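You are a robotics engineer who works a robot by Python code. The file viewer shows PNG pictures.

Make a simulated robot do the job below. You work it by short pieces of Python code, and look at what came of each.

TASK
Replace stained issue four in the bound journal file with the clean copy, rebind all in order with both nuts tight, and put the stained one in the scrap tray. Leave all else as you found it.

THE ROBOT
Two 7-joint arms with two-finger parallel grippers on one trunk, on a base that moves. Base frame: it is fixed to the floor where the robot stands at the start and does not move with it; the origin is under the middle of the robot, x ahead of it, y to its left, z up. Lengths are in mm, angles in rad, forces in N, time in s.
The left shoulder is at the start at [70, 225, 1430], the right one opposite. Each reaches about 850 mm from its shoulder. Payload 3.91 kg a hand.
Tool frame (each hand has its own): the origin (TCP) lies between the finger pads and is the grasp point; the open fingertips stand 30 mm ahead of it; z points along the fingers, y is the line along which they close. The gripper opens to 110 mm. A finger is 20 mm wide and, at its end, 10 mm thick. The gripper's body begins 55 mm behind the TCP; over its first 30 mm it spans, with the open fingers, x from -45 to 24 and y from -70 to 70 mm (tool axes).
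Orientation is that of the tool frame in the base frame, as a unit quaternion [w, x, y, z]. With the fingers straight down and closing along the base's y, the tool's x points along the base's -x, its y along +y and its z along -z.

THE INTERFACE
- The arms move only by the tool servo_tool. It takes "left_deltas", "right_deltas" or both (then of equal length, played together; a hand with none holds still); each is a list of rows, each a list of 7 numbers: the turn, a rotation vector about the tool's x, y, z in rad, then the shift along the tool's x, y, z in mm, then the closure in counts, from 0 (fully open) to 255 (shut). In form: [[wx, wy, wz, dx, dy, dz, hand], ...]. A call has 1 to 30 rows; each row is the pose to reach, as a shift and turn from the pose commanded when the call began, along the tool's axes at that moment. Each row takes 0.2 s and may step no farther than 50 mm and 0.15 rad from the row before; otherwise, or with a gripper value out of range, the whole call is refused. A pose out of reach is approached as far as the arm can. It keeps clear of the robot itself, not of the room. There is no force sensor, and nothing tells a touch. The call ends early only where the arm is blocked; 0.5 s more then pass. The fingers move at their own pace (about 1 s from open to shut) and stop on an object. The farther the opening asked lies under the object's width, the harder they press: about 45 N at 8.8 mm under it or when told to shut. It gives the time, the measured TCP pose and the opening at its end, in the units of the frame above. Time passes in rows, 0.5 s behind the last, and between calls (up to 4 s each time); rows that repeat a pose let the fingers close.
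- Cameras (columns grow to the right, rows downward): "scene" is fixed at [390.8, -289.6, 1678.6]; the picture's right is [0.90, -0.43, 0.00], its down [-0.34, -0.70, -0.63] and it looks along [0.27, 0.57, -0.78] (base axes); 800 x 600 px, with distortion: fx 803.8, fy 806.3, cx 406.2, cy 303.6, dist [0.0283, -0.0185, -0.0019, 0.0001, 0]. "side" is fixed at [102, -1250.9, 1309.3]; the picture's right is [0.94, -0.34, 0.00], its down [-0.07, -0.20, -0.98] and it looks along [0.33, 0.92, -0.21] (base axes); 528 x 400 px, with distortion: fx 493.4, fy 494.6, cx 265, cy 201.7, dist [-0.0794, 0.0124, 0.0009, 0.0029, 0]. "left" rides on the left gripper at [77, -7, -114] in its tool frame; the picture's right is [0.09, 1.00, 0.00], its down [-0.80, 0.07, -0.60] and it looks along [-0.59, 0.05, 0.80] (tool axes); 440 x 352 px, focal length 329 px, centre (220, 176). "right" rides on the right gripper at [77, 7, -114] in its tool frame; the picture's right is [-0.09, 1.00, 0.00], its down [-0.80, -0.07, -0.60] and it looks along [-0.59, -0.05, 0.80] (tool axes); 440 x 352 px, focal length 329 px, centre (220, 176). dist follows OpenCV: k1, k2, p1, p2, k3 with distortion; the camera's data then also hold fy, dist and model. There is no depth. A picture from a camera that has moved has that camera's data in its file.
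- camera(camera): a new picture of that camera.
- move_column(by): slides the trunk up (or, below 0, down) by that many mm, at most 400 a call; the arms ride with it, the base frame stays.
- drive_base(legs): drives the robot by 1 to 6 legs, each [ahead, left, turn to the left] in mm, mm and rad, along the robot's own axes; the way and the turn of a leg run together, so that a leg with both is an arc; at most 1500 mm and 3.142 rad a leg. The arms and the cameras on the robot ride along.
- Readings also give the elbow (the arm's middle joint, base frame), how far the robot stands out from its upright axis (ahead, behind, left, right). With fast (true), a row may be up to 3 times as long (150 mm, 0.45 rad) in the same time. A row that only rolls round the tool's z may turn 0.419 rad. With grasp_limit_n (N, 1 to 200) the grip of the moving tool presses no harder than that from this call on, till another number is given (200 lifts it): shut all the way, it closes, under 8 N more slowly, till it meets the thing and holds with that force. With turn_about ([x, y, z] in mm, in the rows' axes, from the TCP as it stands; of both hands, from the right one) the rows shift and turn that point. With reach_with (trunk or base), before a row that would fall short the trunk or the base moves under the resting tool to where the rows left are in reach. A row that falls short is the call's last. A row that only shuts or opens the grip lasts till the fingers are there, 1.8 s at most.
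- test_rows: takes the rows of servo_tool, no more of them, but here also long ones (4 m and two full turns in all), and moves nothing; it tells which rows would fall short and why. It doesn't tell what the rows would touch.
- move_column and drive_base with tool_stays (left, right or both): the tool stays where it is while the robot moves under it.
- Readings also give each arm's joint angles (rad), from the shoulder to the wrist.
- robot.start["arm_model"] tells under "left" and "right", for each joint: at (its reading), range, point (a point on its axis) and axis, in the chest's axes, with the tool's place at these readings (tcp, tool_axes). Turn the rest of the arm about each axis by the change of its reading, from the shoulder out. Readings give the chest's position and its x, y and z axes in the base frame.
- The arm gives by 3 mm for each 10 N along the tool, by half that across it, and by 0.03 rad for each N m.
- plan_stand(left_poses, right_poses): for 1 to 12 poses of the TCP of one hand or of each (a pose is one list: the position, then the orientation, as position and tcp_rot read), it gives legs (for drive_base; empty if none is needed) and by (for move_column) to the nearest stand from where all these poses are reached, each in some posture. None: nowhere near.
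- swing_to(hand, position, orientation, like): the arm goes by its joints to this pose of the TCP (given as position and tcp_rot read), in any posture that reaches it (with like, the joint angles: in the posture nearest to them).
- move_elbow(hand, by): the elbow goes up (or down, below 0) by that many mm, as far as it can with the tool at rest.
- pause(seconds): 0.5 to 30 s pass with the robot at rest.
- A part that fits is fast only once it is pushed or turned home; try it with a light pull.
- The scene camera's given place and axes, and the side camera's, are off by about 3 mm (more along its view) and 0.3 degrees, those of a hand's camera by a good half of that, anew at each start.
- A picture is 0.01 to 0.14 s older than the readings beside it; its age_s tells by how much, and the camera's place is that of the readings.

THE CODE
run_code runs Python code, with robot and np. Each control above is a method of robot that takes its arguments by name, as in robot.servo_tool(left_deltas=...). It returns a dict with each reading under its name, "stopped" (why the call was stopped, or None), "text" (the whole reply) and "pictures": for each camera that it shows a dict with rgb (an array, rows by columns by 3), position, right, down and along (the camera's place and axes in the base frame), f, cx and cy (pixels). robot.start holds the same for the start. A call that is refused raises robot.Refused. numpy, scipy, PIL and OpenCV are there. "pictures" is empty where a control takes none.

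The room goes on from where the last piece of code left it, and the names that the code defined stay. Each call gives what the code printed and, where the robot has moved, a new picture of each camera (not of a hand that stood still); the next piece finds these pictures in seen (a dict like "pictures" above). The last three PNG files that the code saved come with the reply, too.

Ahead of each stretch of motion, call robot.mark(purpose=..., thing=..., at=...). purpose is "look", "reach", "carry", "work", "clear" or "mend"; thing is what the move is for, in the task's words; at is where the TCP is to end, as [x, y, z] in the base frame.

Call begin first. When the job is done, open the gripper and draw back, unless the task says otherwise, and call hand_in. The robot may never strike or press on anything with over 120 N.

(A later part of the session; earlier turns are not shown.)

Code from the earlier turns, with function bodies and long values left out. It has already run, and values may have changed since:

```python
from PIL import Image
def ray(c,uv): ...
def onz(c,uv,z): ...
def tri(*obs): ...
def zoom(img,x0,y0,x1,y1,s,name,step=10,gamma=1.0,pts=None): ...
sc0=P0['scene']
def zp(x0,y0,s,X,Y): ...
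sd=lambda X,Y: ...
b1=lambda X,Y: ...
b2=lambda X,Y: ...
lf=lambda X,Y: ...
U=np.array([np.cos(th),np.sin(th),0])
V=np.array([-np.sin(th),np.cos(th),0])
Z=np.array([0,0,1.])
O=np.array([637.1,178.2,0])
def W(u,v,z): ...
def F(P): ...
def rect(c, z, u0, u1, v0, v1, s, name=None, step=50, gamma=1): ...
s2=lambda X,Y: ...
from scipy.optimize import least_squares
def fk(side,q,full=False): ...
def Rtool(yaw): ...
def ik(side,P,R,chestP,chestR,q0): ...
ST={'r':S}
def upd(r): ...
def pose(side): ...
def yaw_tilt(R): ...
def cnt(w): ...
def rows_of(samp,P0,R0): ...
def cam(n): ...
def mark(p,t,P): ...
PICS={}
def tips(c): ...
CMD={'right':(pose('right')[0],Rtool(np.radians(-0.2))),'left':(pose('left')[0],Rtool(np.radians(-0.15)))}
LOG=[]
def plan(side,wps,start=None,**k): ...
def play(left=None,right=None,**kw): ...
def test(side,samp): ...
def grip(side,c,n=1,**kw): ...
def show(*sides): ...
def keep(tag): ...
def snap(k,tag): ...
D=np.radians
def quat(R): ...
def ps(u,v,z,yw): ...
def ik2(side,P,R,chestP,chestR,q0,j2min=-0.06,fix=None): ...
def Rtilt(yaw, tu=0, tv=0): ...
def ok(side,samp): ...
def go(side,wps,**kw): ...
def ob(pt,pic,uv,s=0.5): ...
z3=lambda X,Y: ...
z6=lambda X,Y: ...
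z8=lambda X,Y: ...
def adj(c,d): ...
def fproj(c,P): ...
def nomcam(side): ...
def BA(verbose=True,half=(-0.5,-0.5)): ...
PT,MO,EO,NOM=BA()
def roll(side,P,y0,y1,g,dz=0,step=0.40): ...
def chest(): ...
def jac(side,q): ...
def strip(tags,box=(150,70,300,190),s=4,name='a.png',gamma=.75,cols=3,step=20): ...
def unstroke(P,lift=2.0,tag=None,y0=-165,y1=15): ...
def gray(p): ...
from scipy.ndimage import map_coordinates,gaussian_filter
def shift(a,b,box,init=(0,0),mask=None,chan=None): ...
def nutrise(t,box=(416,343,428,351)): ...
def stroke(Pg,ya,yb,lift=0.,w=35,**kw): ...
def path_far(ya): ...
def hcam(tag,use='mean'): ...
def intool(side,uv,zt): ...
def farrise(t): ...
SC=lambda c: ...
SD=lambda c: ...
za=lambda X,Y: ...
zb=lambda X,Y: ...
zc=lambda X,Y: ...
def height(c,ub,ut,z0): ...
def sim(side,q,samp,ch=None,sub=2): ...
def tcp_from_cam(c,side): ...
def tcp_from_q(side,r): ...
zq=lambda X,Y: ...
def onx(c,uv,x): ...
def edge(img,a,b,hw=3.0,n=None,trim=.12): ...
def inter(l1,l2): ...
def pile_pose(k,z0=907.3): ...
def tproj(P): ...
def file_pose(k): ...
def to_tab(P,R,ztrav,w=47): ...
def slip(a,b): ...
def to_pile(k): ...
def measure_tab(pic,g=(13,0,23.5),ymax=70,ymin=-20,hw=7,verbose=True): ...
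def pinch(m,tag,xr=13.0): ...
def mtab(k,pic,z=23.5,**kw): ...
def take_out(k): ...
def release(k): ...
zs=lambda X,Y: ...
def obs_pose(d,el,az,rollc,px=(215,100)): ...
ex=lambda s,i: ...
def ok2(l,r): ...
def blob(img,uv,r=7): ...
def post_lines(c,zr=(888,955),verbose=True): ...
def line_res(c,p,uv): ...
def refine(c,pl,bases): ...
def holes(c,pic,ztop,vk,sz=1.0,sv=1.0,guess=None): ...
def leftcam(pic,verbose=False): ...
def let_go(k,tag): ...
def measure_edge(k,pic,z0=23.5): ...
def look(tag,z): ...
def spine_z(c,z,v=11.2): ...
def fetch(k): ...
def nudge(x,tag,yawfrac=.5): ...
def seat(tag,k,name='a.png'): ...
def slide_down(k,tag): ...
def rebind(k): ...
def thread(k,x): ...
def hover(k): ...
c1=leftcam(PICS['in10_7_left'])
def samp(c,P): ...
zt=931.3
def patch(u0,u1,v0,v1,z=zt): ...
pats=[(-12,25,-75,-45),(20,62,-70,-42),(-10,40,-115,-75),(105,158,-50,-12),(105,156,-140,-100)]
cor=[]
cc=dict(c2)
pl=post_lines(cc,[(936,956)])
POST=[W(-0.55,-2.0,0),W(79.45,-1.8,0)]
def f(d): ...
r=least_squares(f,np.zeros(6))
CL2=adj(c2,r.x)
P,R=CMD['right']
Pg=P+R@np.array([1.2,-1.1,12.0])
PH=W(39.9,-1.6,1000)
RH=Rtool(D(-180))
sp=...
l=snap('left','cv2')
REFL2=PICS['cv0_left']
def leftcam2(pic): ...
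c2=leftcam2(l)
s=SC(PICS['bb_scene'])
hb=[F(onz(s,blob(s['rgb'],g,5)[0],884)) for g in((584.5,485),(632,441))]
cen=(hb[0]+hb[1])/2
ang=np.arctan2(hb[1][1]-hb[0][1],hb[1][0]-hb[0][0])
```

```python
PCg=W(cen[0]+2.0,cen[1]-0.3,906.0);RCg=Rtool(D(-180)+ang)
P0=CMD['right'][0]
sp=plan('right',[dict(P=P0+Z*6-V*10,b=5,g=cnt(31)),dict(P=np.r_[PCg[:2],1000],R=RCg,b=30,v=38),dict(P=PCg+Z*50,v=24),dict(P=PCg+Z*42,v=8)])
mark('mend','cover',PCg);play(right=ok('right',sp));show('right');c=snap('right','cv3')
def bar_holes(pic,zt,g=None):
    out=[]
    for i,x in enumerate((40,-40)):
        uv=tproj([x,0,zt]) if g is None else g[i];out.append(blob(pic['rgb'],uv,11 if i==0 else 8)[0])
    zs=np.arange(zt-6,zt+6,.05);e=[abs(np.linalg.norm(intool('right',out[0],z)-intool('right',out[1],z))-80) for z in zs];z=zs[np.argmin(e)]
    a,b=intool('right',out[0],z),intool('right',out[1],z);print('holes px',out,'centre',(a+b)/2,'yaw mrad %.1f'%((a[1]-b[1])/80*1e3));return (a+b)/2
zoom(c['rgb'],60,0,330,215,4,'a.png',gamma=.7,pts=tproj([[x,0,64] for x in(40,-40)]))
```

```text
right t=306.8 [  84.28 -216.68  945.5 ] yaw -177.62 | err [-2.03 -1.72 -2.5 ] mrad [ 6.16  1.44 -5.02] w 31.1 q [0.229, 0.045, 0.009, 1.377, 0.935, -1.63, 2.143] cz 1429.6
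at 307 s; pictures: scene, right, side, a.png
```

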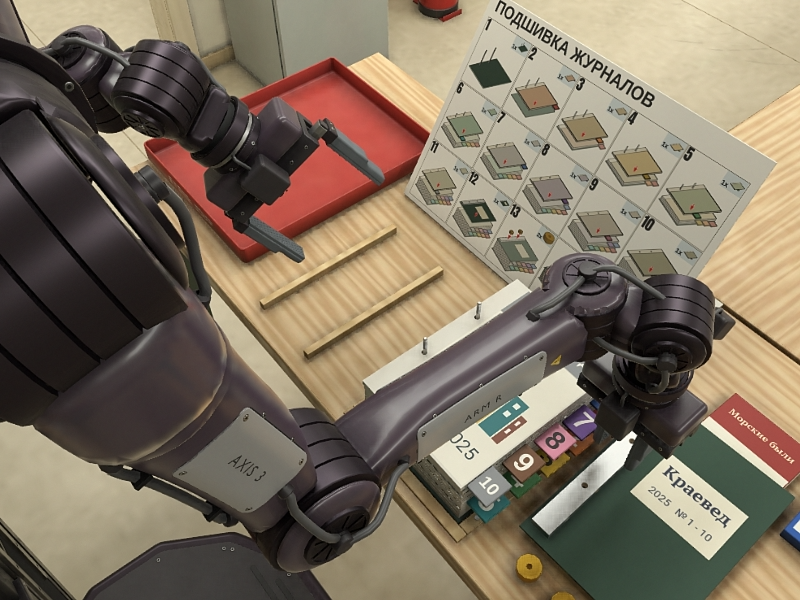

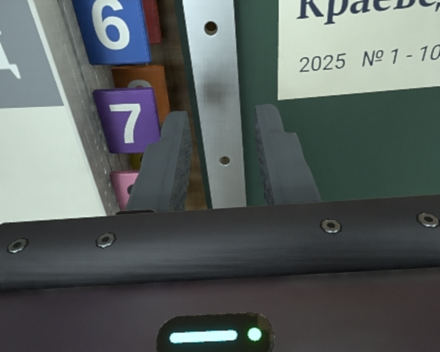

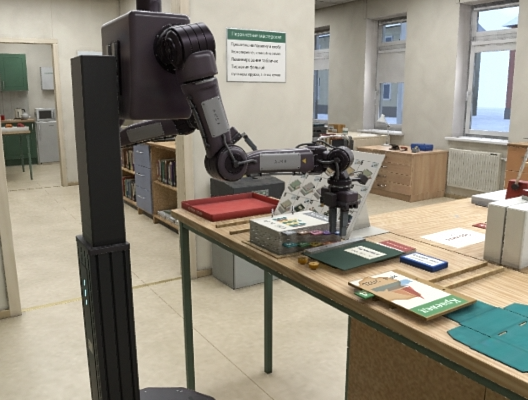

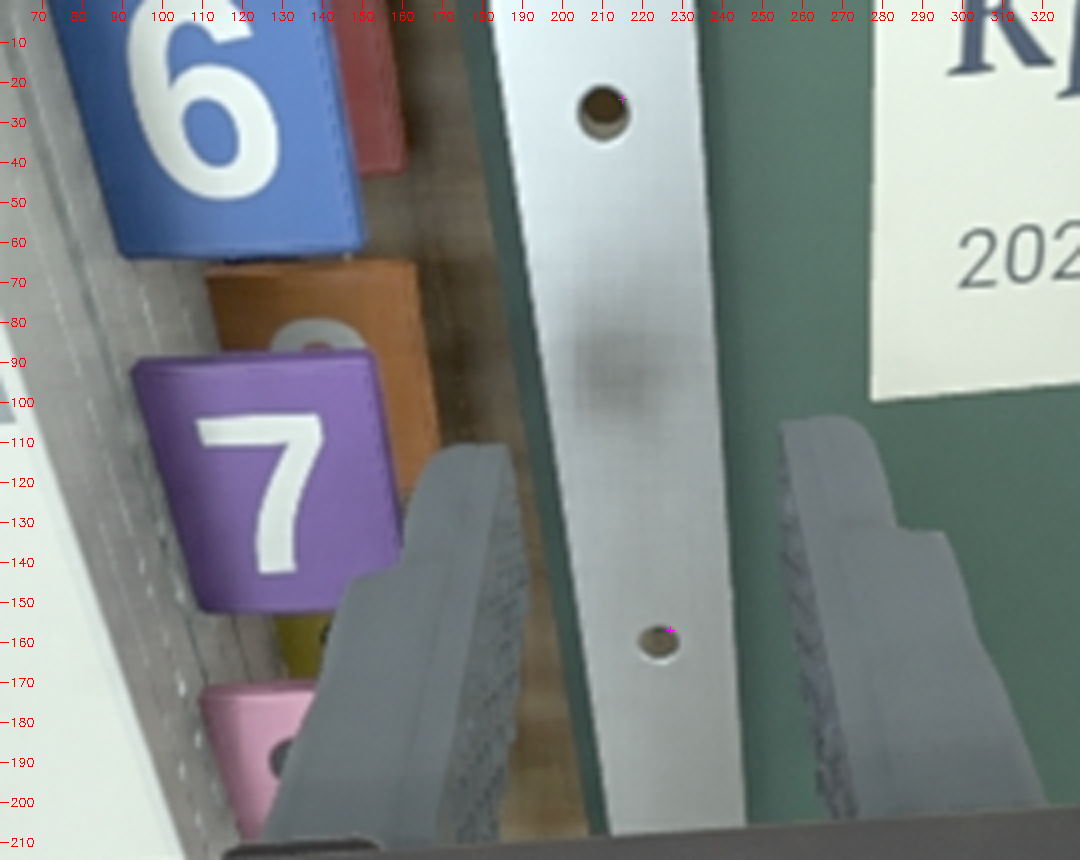

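```python
def bar_from(uva,uvb,zt):
    zs=np.arange(zt-8,zt+8,.05);e=[abs(np.linalg.norm(intool('right',uva,z)-intool('right',uvb,z))-80) for z in zs];z=zs[np.argmin(e)]
    a,b=intool('right',uva,z),intool('right',uvb,z);print('centre',(a+b)/2,'yaw mrad %.1f'%((a[1]-b[1])/80*1e3));return (a+b)/2
bc=bar_from((210.3,27.5),(224.1,159.7),62)
print('tab7 edge',intool('right',(153.5,90),bc[2]-26),intool('right',(162.5,150),bc[2]-26))
P,R=CMD['right']
Pg=P+R@np.array([bc[0],bc[1]+0.8,bc[2]-22.3]);print(F(Pg))
play(right=plan('right',[dict(P=Pg+Z*6,v=12),dict(P=Pg,v=5)]));show('right');snap('right','cv4')
grip('right',255);show('right');snap('right','cv5')
mark('carry','cover',W(39.9,-1.6,967.5))
play(right=plan('right',[dict(P=Pg+Z*15,v=5)]));show('right');snap('right','cv6');snap('side','cv6')
print(shift(PICS['cv5_right'],PICS['cv6_right'],(285,60,430,135)))
strip(['cv4_right','cv5_right','cv6_right'],box=(100,0,440,215),s=2,cols=2)
strip(['cv6_side'],box=(290,220,450,285),s=8,cols=1,name='c.png',step=10,gamma=.9)
```

```text
centre [-0.92 -2.24 62.55] yaw mrad -6.1
tab7 edge [ 19.23 -31.33  36.55] [-14.49 -33.5   36.55]
[  85.33 -213.56  907.75]
right t=308.3 [  83.9  -213.92  907.3 ] yaw -177.62 | err [-1.42 -0.36 -0.45] mrad [ 4.17  1.62 -5.02] w 30.8 q [0.248, -0.052, 0.133, 1.267, 0.874, -1.468, 2.108] cz 1429.6
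right t=309.2 [  83.61 -213.86  907.5 ] yaw -177.26 | err [-1.72 -0.29 -0.25] mrad [4.35 3.62 1.2 ] w 23.6 q [0.246, -0.051, 0.129, 1.269, 0.873, -1.471, 2.105] cz 1429.6
right t=310.4 [  83.75 -213.68  923.5 ] yaw -177.15 | err [-1.57 -0.12  0.75] mrad [6.16 1.44 3.18] w 23.6 q [0.237, -0.016, 0.079, 1.316, 0.911, -1.538, 2.105] cz 1429.6
(array([-0.01, -0.01]), 1.6)
at 310 s; pictures: scene, right, side, a.png, c.png
```

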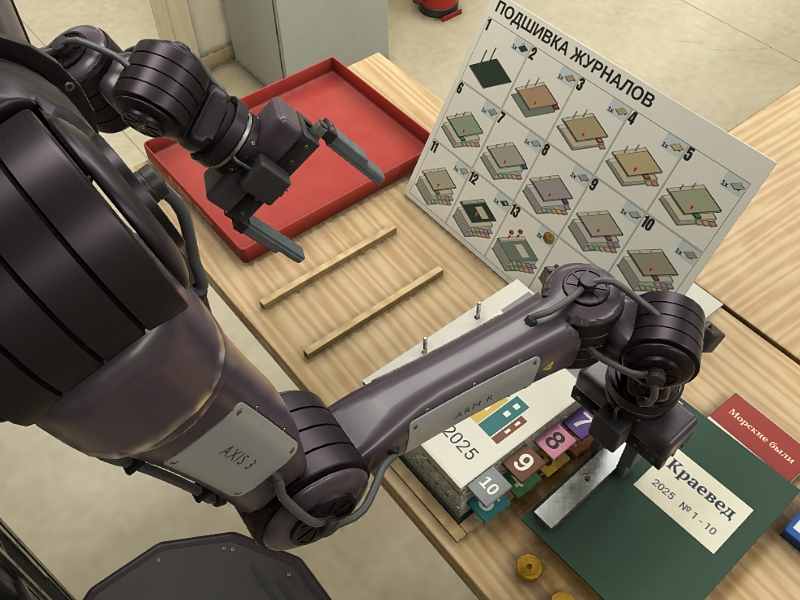

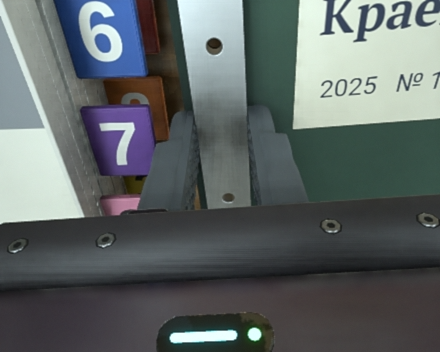

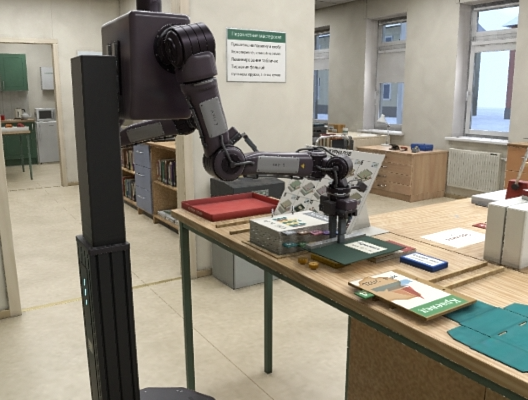

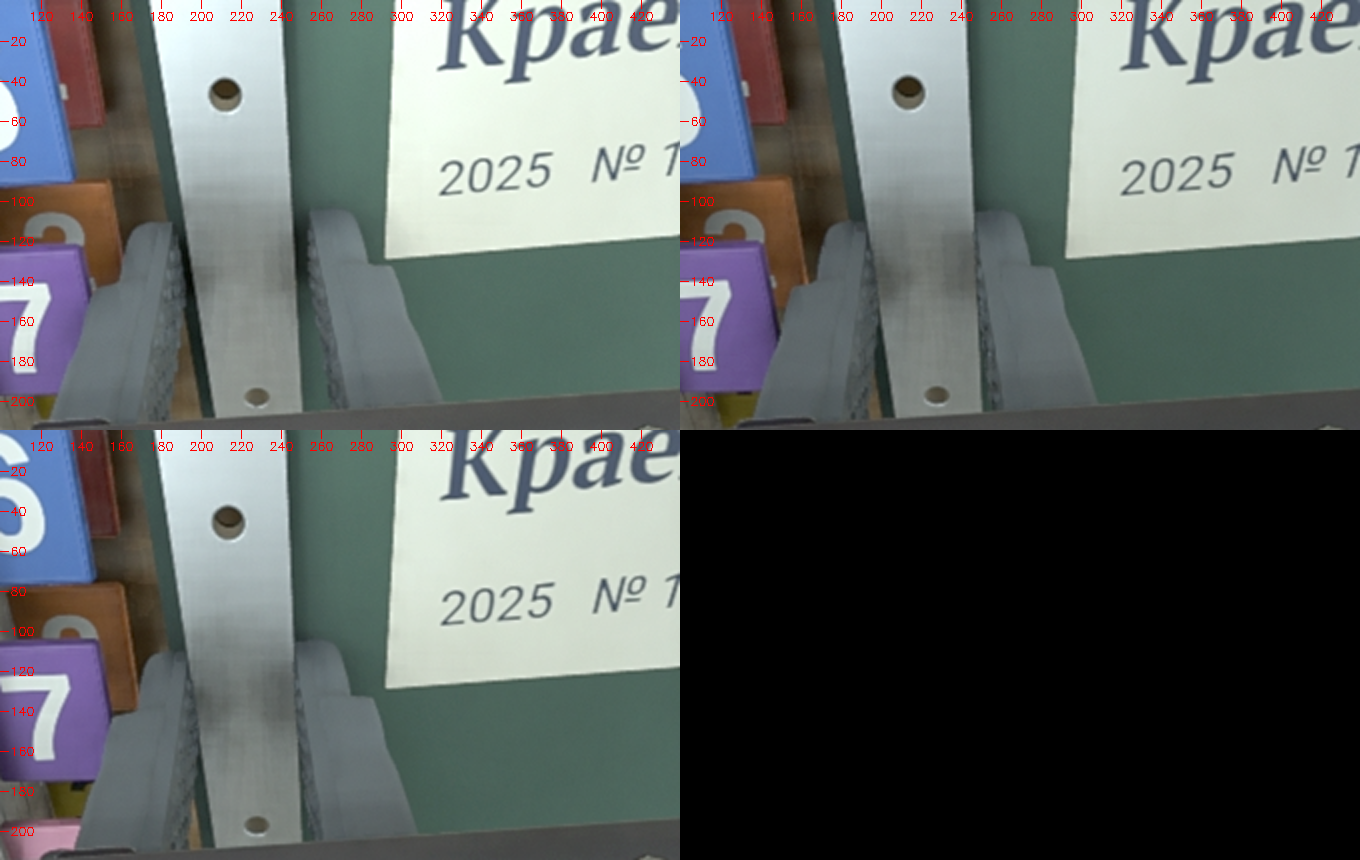

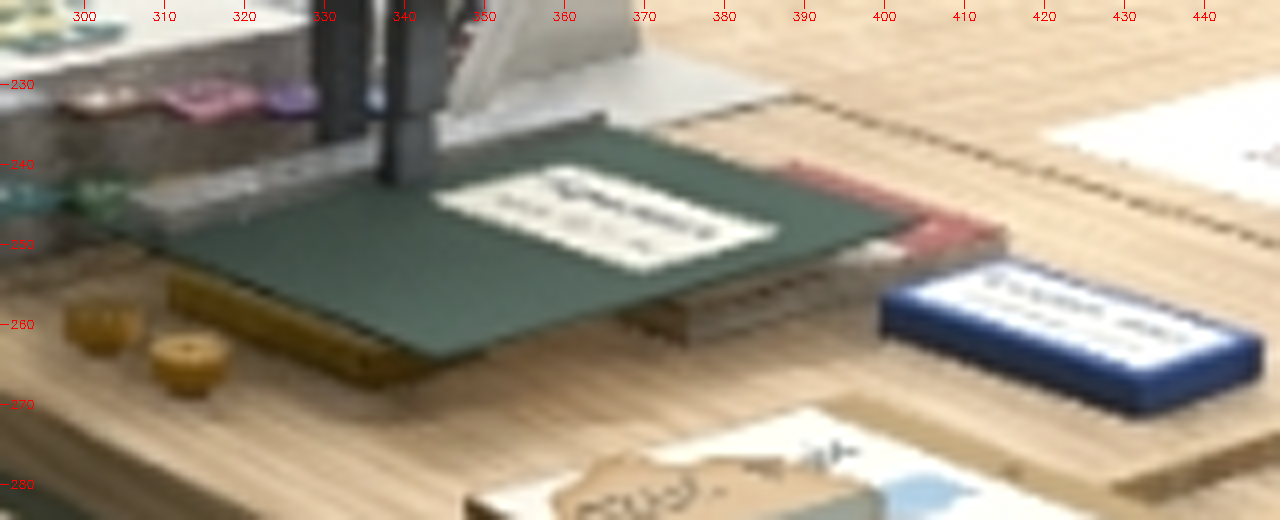

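```python
for k in ['scene','left','right','side']:
    p=snap(k,'cv0')
Image.fromarray(PICS['cv0_scene']['rgb']).save('a.png')
Image.fromarray(np.hstack([PICS['cv0_left']['rgb'],PICS['cv0_right']['rgb']])).resize((1760,704),Image.BICUBIC).save('b.png')
Image.fromarray(PICS['cv0_side']['rgb']).resize((1056,800),Image.BICUBIC).save('c.png')
```

```text
at 310 s; pictures: a.png, b.png, c.png
```

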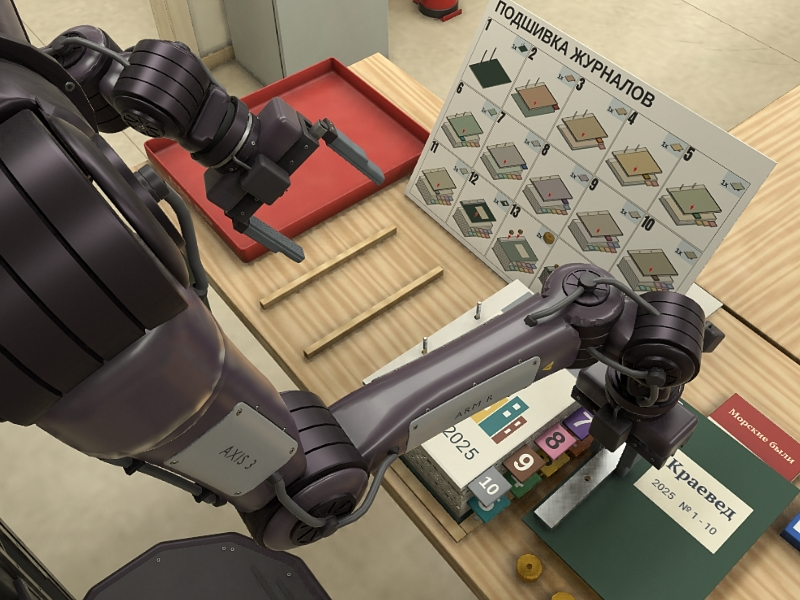

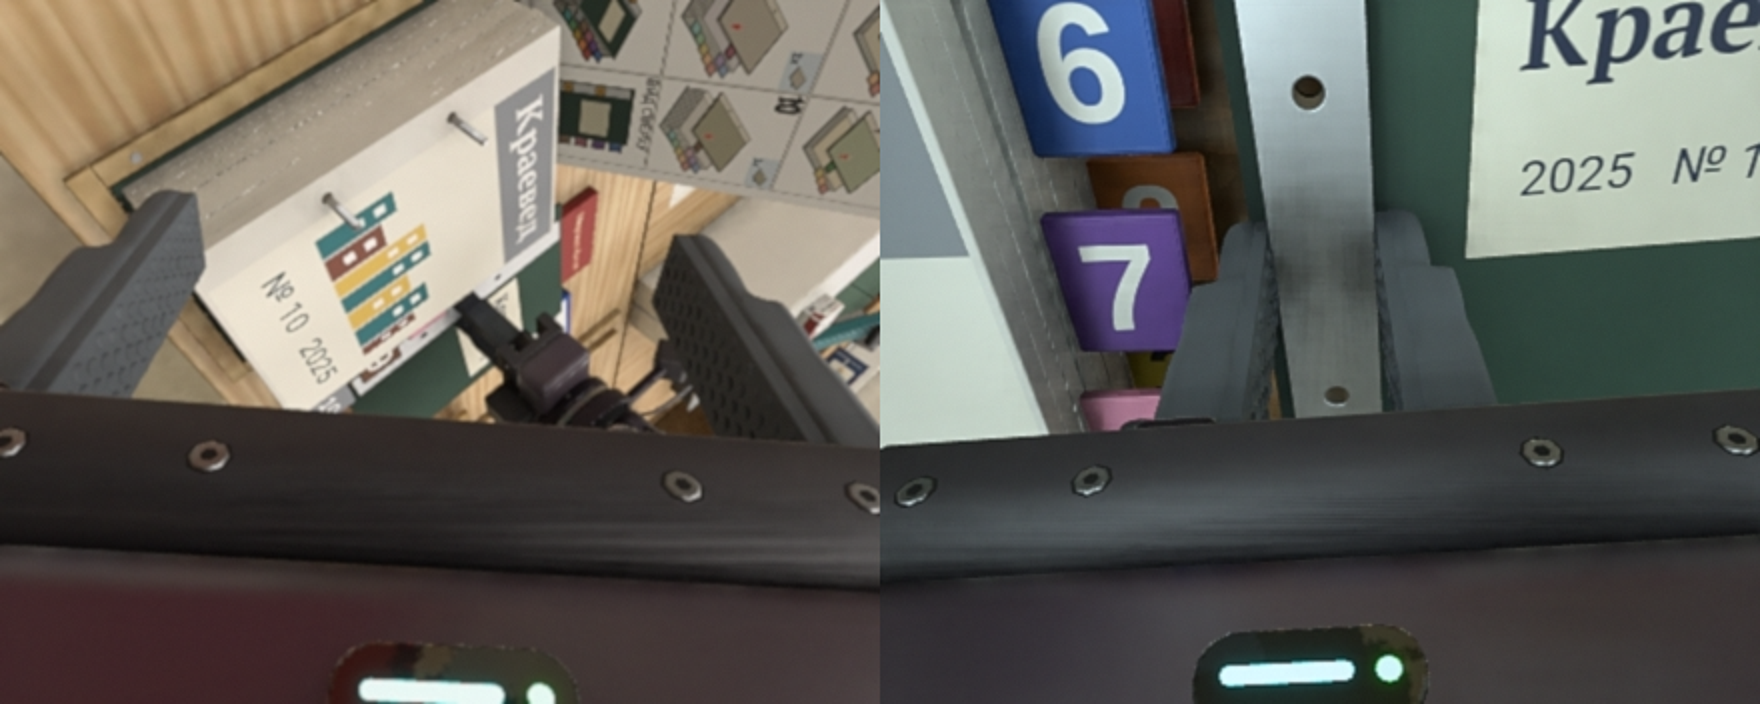

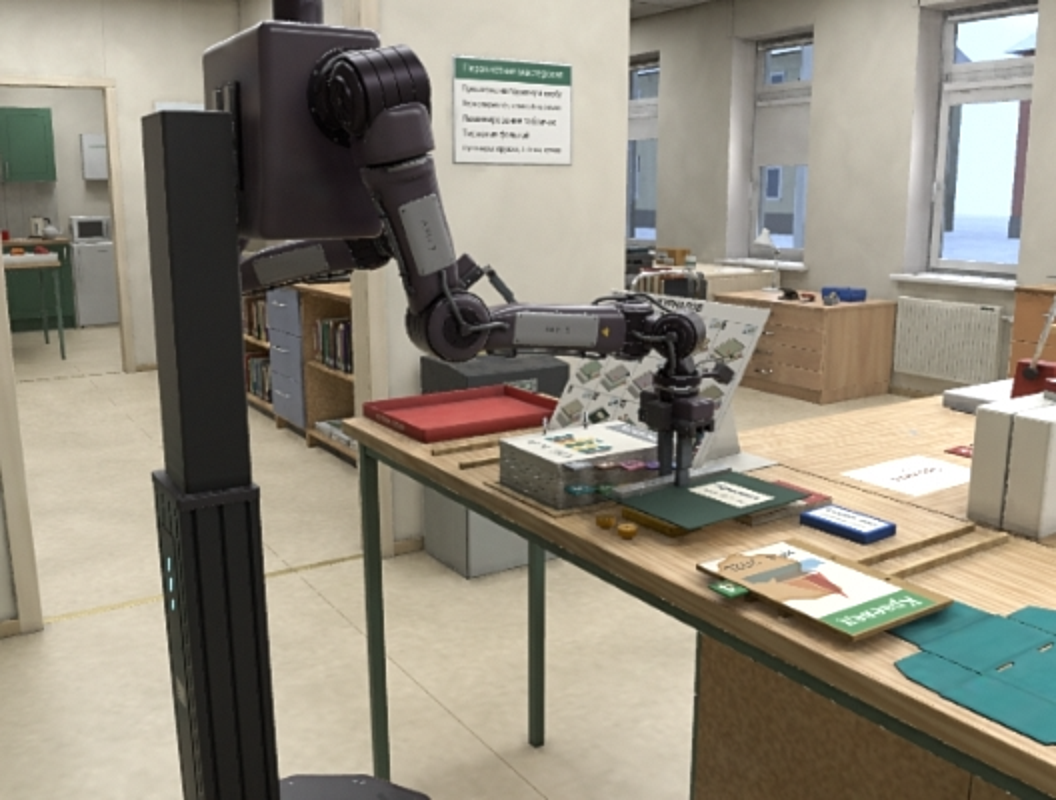

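```python
for t,c,r in LOG[-8:]:
    print('%.1f'%t,F(c['right'][0][0]),F(c['right'][1][0]),r['right_gripper_width'])
print(list(PICS.keys())[-20:])
print([k for k in ST['r'].keys()])
```

```text
295.1 [ -52.5 -166.3  956.4] [ -55.   -166.83  955.6 ] 47.3
299.4 [  85.35 -220.7   920.3 ] [  83.82 -221.71  920.7 ] 34.3
301.1 [  86.49 -219.55  908.3 ] [  86.11 -221.12  907.3 ] 23.4
304.4 [  39.9   -1.6 1000. ] [  39.22   -1.43 1000.5 ] 0.1
306.8 [  86.31 -214.96  948.  ] [  84.28 -216.68  945.5 ] 31.1
308.3 [  85.33 -213.56  907.75] [  83.9  -213.92  907.3 ] 30.8
309.2 [  85.33 -213.56  907.75] [  83.61 -213.86  907.5 ] 23.6
310.4 [  85.33 -213.56  922.75] [  83.75 -213.68  923.5 ] 23.6
['aa_scene', 'aa_right', 'aa_left', 'aa_side', 'cv0_right', 'cv0_left', 'cv1_right', 'cv2_right', 'cv2_left', 'bb_scene', 'bb_right', 'bb_left', 'bb_side', 'cv3_right', 'cv4_right', 'cv5_right', 'cv6_right', 'cv6_side', 'cv0_scene', 'cv0_side']
['stopped', 'text', 'time', 'left_position', 'left_tcp_rot', 'left_gripper_width', 'left_joint angles', 'left_elbow', 'right_position', 'right_tcp_rot', 'right_gripper_width', 'right_joint angles', 'right_elbow', "right joints allow a turn about the tool's z of", 'trunk travel left (down, up)', 'robot x, y, heading', 'stands out', 'chest position', 'chest axes', 'pictures']
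at 310 s; pictures: none, as the robot has not moved
```

```python
P0,R0=CMD['right'];Ph=W(39.9,-1.6,1002);Rh=Rtool(D(-180))
sp=plan('right',[dict(P=np.r_[P0[:2],1010],v=13,b=30),dict(P=np.r_[Ph[:2],1010],R=Rh,v=20,b=6),dict(P=Ph,v=6)],acc=0.12)
print(len(sp));print(np.array([F(s[0]) for s in sp]))
ok('right',sp)
mark('carry','cover of the journal file',W(39.9,-1.6,967.5))
k=7
play(right=sp[:k]);show('right')
if ST['r']['right_gripper_width']>22:
    play(right=sp[k:]);show('right')
pr=snap('right','cv7');pl=snap('left','cv7');snap('scene','cv7')
```

```text
22
[[  85.33 -213.56  925.05]
 [  85.33 -213.56  931.95]
 [  85.33 -213.56  943.23]
 [  85.33 -213.56  955.65]
 [  85.33 -213.56  968.07]
 [  85.33 -213.56  980.49]
 [  84.96 -211.86  992.73]
 [  83.6  -205.53 1003.19]
 [  80.74 -192.18 1009.36]
 [  76.81 -173.81 1010.  ]
 [  72.8  -155.13 1010.  ]
 [  68.8  -136.45 1010.  ]
 [  64.8  -117.77 1010.  ]
 [  60.79  -99.09 1010.  ]
 [  56.79  -80.42 1010.  ]
 [  52.79  -61.74 1010.  ]
 [  48.78  -43.06 1010.  ]
 [  45.04  -25.58 1010.  ]
 [  42.22  -12.43 1010.  ]
 [  40.4    -3.91 1009.17]
 [  39.9    -1.6  1004.3 ]
 [  39.9    -1.6  1002.  ]]
right t=312.4 [  83.74 -212.45  991.3 ] yaw -177.15 | err [-1.22 -0.59 -1.43] mrad [0.18 1.99 3.18] w 23.6 q [0.229, 0.185, -0.145, 1.503, 1.007, -1.82, 2.197] cz 1429.6
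right t=315.6 [  39.39   -1.98 1002.3 ] yaw 179.96 | err [-0.51 -0.38  0.3 ] mrad [ 1.76 -2.22 -0.66] w 23.6 q [0.264, 0.152, -0.744, 1.632, 1.098, -1.895, 2.77] cz 1429.6
at 316 s; pictures: scene, right, side
```

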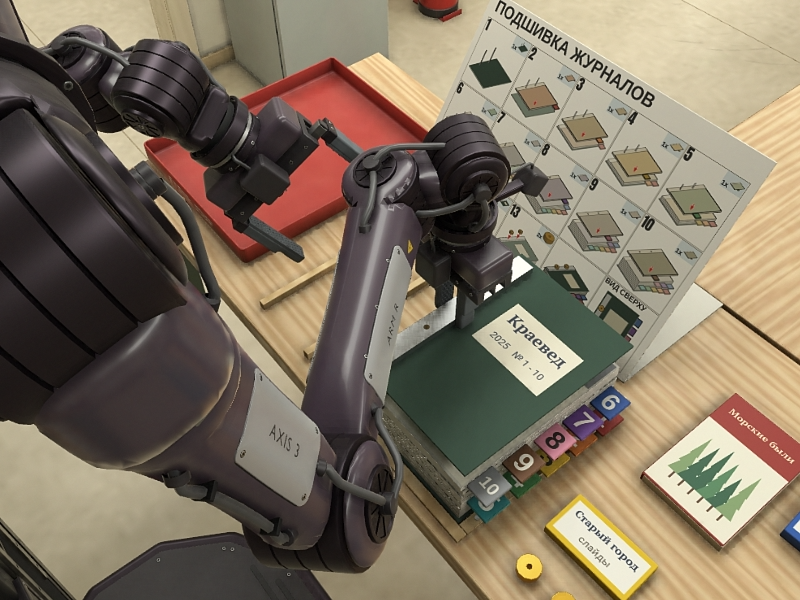

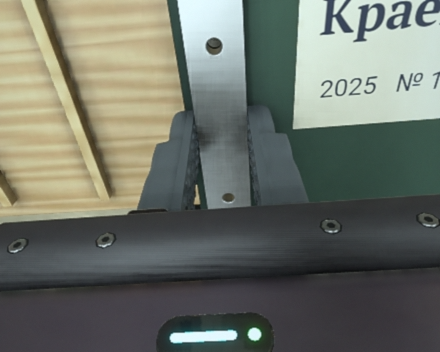

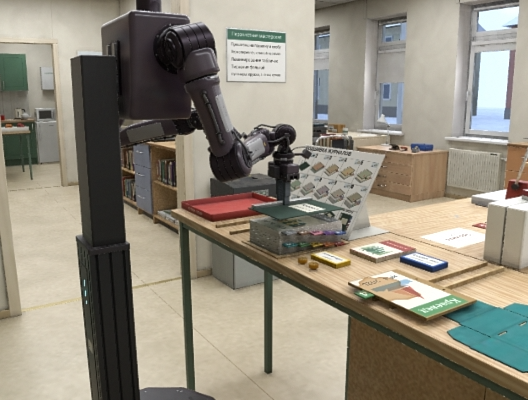

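```python
c=leftcam2(pl)
pts=[fproj(c,p+Z*z) for p in POST for z in (977.5,959.3,944)]
print(np.array(pts))
zoom(pl['rgb'],100,0,300,140,6,'a.png',pts=pts)
zoom(pl['rgb'],100,0,300,140,6,'c.png')
zoom(pr['rgb'],160,10,290,220,5,'b.png')
print(blob(pr['rgb'],(213.7,45.5),11),blob(pr['rgb'],(228,197),8))
print(blob(PICS['cv6_right']['rgb'],(213.7,45.5),11),blob(PICS['cv6_right']['rgb'],(228,197),8))
```

```text
static shift [0.24 0.41] [-0.18  0.37]
[[190.23 124.83]
 [179.29 114.29]
 [170.55 105.86]
 [254.6   80.07]
 [242.61  71.26]
 [233.    64.19]]
(array([213.64,  45.8 ]), np.float64(231.20036773719048)) (array([227.89, 196.81]), np.float64(84.82463768115942))
(array([213.71,  45.78]), np.float64(223.9324675324675)) (array([228.14, 196.93]), np.float64(83.72631578947369))
at 316 s; pictures: a.png, c.png, b.png
```

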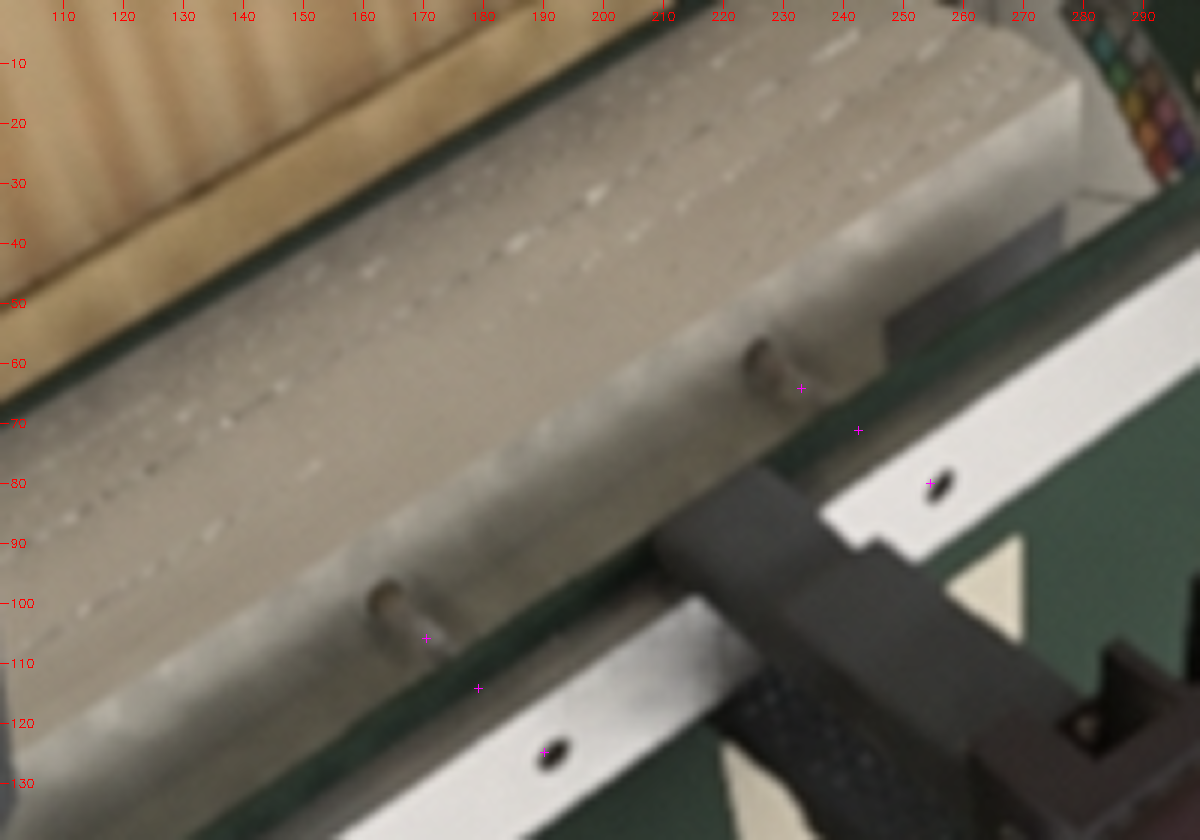

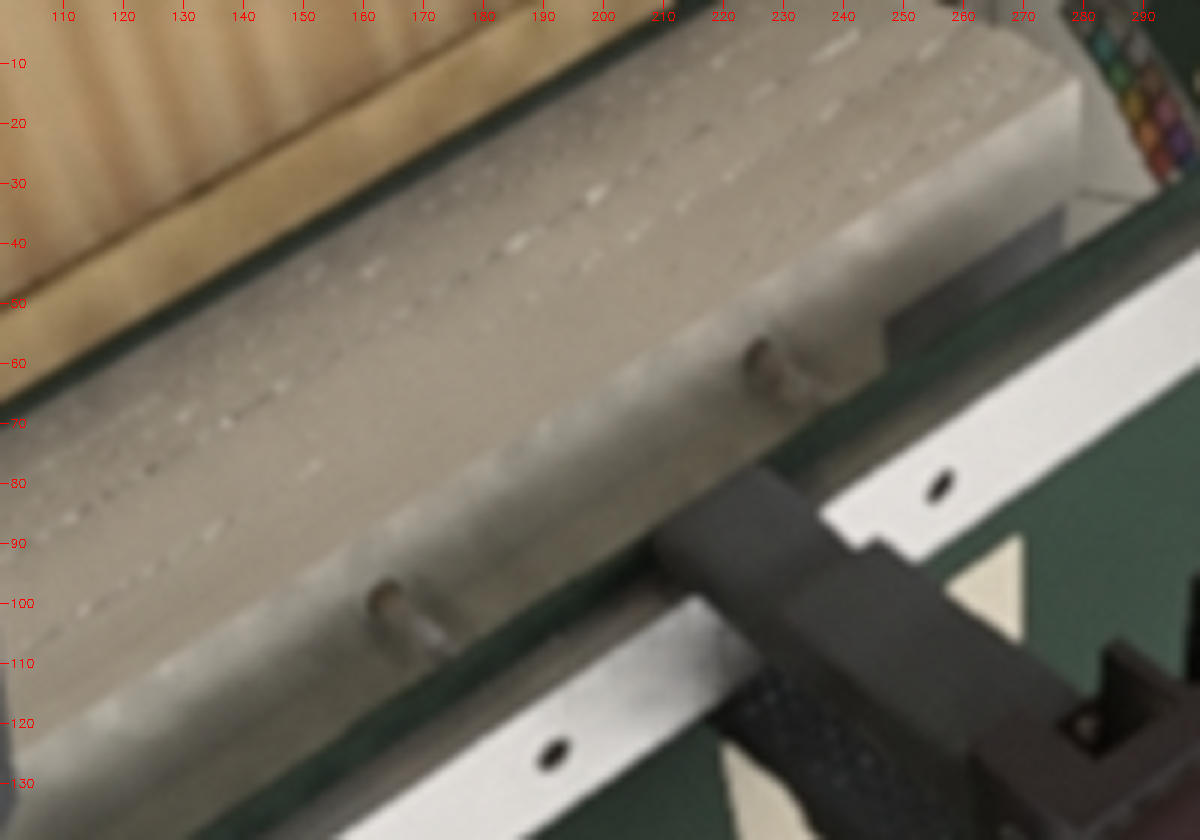

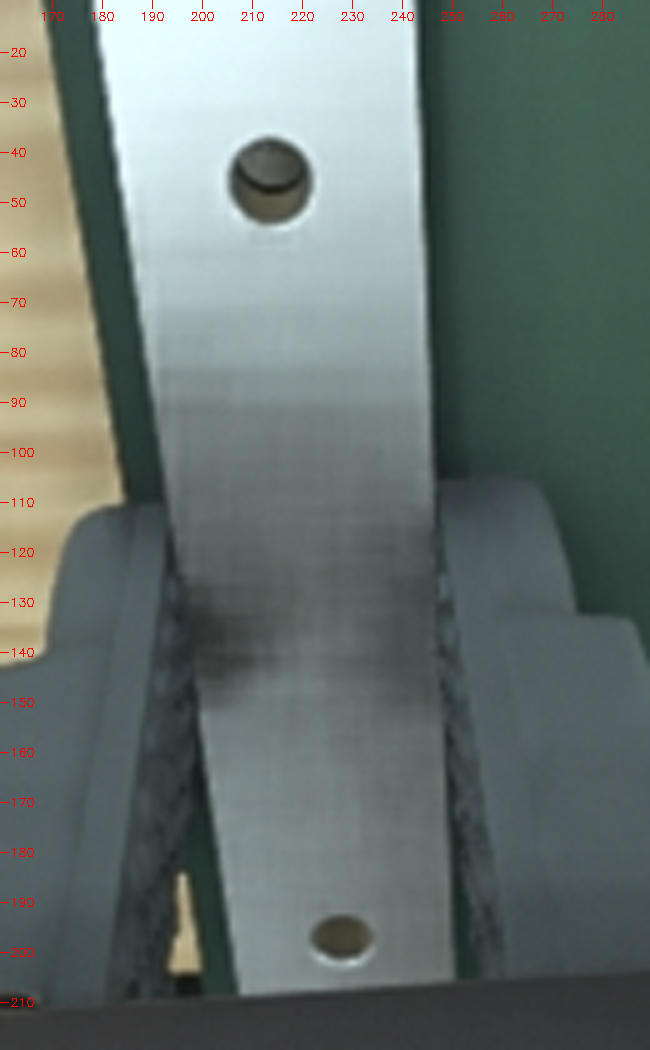

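```python
x=holes(c,c,977.8,0,sz=1,sv=3,guess=[(191.7,125),(256,80.5)])
sc=SC(PICS['cv7_scene'])
pts=[fproj(sc,POST[0]+Z*z) for z in (977.8,959.3,944)]+[fproj(sc,POST[1]+Z*977.8)]
print(pts)
zoom(sc['rgb'],405,305,455,355,14,'a.png',pts=pts,step=5)
print(blob(sc['rgb'],(427,326),5))
print([F(p) for p in POST])
bar_from((213.7,45.6),(228,196.9),24)
```

```text
holes [191.9  125.27] [256.28  80.69] area 24 20 du,dv,z,yaw,roll [  1.11  -0.8  978.54  -0.45   2.76] +- [0.28 0.57 0.46 3.31 3.09] res [ 0.21 -0.01 -0.27 -0.05  0.74 -0.27 -0.11  0.55]
[array([425.62, 328.21]), array([425.31, 338.28]), array([425.07, 346.37]), array([479.97, 292.46])]
(array([426.14, 326.51]), np.float64(25.578125))
[array([-0.55, -2.  ,  0.  ]), array([79.45, -1.8 ,  0.  ])]
centre [ 0.51 -0.07 23.4 ] yaw mrad 1.4
at 316 s; pictures: a.png
```

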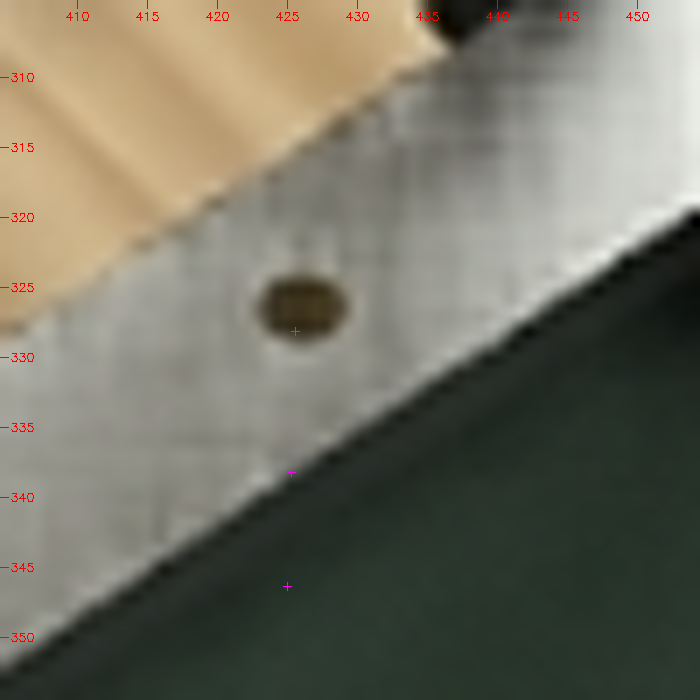

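```python
s0=SC(PICS['cv0_scene'])
pts=[fproj(s0,p+Z*z) for p in POST for z in (959.3,944,931.3)]
zoom(s0['rgb'],410,295,495,362,12,'a.png',pts=pts,step=5)
print(np.array(pts))
print([k for k in PICS if k.endswith('scene')])
zoom(sc0['rgb'],405,295,495,362,12,'b.png',pts=[fproj(s0,p+Z*z) for p in POST for z in (960,)],step=5)
```

```text
[[425.31 338.28]
 [425.07 346.37]
 [424.87 352.92]
 [478.82 302.75]
 [477.9  311.02]
 [477.15 317.73]]
['a_scene', 'b_scene', 'c_scene', 'd_scene', '0_scene', 'g2_scene', 'h1_scene', 'i1_scene', 'j1_scene', 'k5_scene', 'k6_scene', 'k7_scene', 'k8_scene', 'k9_scene', 'k_scene', 'l_scene', 'n1_scene', 'n2_scene', 'n3_scene', 'n4_scene', 'n5_scene', 'n6_scene', 'n7_scene', 'n8_scene', 'o_scene', 'p_scene', 'q2_scene', 'r_scene', 's_scene', 'u_scene', 'u2_scene', 'u3_scene', 'w_scene', 'x_scene', 'in4_2_scene', 'y_scene', 'z_scene', 'aa_scene', 'bb_scene', 'cv0_scene', 'cv7_scene']
at 316 s; pictures: a.png, b.png
```

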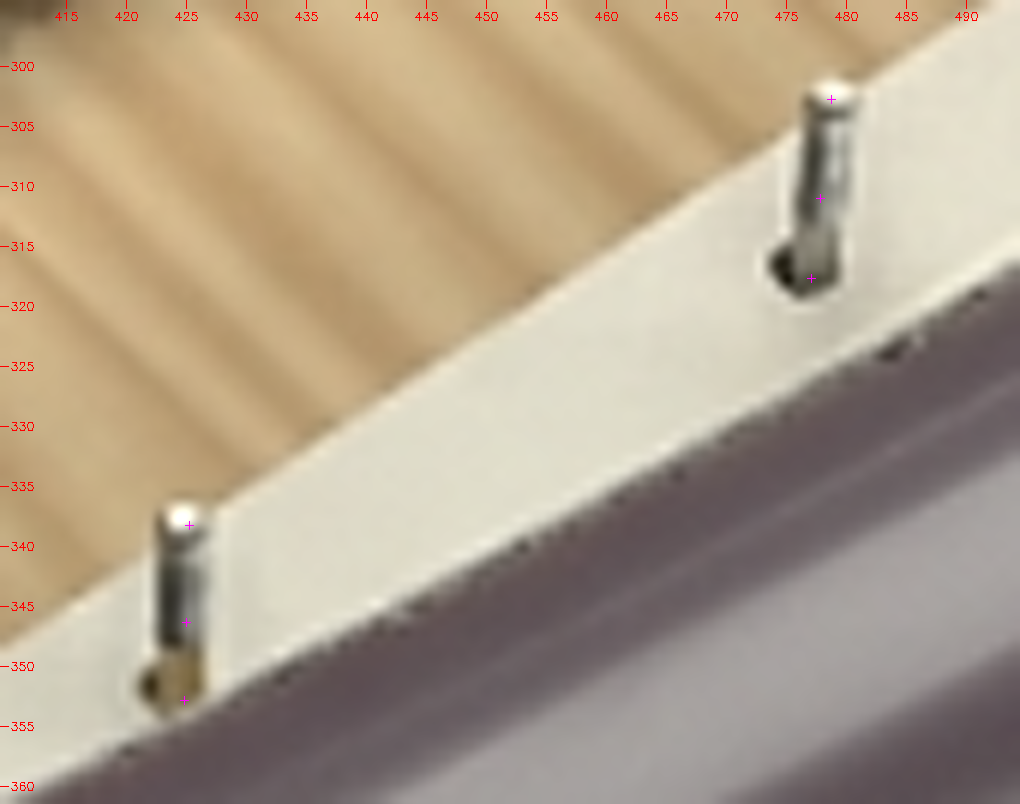

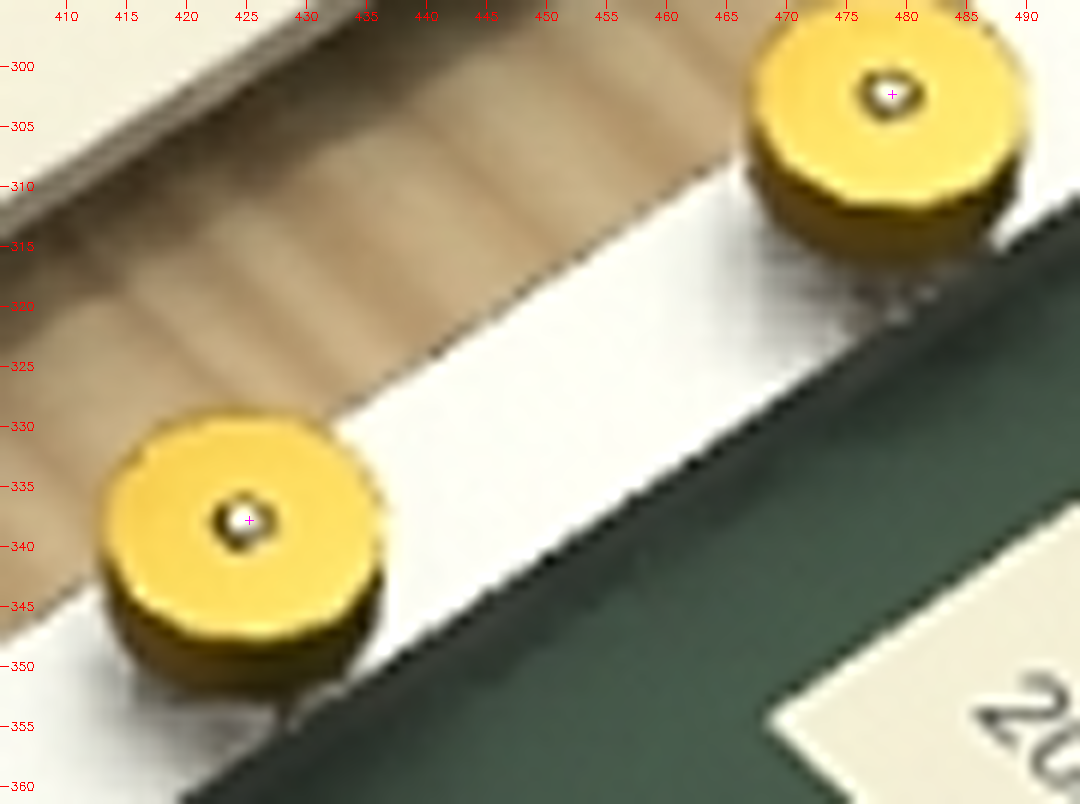

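```python
def cover_fit(pl,ps,z0,guess=None):
    c=leftcam2(pl);sc=SC(ps)
    hl=[blob(pl['rgb'],fproj(c,p+Z*z0),6)[0] for p in POST]
    hs=blob(sc['rgb'],fproj(sc,POST[0]+Z*z0),5)[0]
    print(hl,hs)
    bias=np.array([-0.6,0.1])
    def f(x):
        du,dv,z,yw,rl=x
        H=[p+U*du+V*(dv+yw*s*40e-3)+Z*(z+rl*s*40e-3) for p,s in zip(POST,(-1,1))]
        return np.r_[np.ravel([(fproj(c,P)-uv)/.3 for P,uv in zip(H,hl)]),(fproj(sc,H[0])+bias-hs)/.3,(z-z0)/1.5,yw/3,rl/4]
    r=least_squares(f,[0,0,z0,0,0]);sg=np.sqrt(np.diag(np.linalg.inv(r.jac.T@r.jac)))
    print(r.x,sg,r.fun);return r.x
cover_fit(pl,PICS['cv7_scene'],978.5)
```

```text
static shift [0.24 0.41] [-0.18  0.37]
[array([191.9 , 125.27]), array([256.28,  80.7 ])] [426.14 326.51]
[  0.99  -0.04 979.26  -1.25  -0.98] [0.21 0.27 0.27 2.76 3.33] [ 0.97  0.15  0.79 -0.72 -1.32  1.71  0.51 -0.42 -0.24]
at 316 s; pictures: none, as the robot has not moved
```

```python
R=Rtool(D(-180))
sp=[(W(38.9,-1.45,1000),R,255),(W(38.9,-1.45,997),R,255),(W(38.9,-1.45,994),R,255),(W(38.9,-1.45,991),R,255),(W(38.9,-1.45,988),R,255),(W(38.9,-1.45,985),R,255)]
play(right=sp);show('right')
pr=snap('right','cv8');pl=snap('left','cv8');ps=snap('scene','cv8')
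print(blob(pr['rgb'],(213.7,45.5),11),blob(pr['rgb'],(228,197),8))
zoom(pr['rgb'],160,10,290,220,5,'b.png');zoom(pl['rgb'],100,0,300,140,6,'c.png')
cover_fit(pl,ps,962)
```

```text
right t=317.1 [ 38.63  -1.29 985.8 ] yaw -179.92 | err [-0.27  0.16  0.8 ] mrad [ 1.76 -2.22  1.33] w 23.6 q [0.229, 0.113, -0.71, 1.593, 1.108, -1.834, 2.728] cz 1429.7
(array([213.46,  46.74]), np.float64(186.8723180479596)) (array([228.15, 196.92]), np.float64(82.53333333333333))
static shift [0.28 0.37] [-0.22  0.37]
[array([180.41, 116.25]), array([244.  ,  73.27])] [424.35 336.18]
[ -0.73   0.35 962.73  -1.51  -0.64] [0.22 0.27 0.29 2.76 3.38] [ 0.68  0.36  0.81 -0.89 -1.08  1.46  0.49 -0.5  -0.16]
at 317 s; pictures: scene, right, side, b.png, c.png
```

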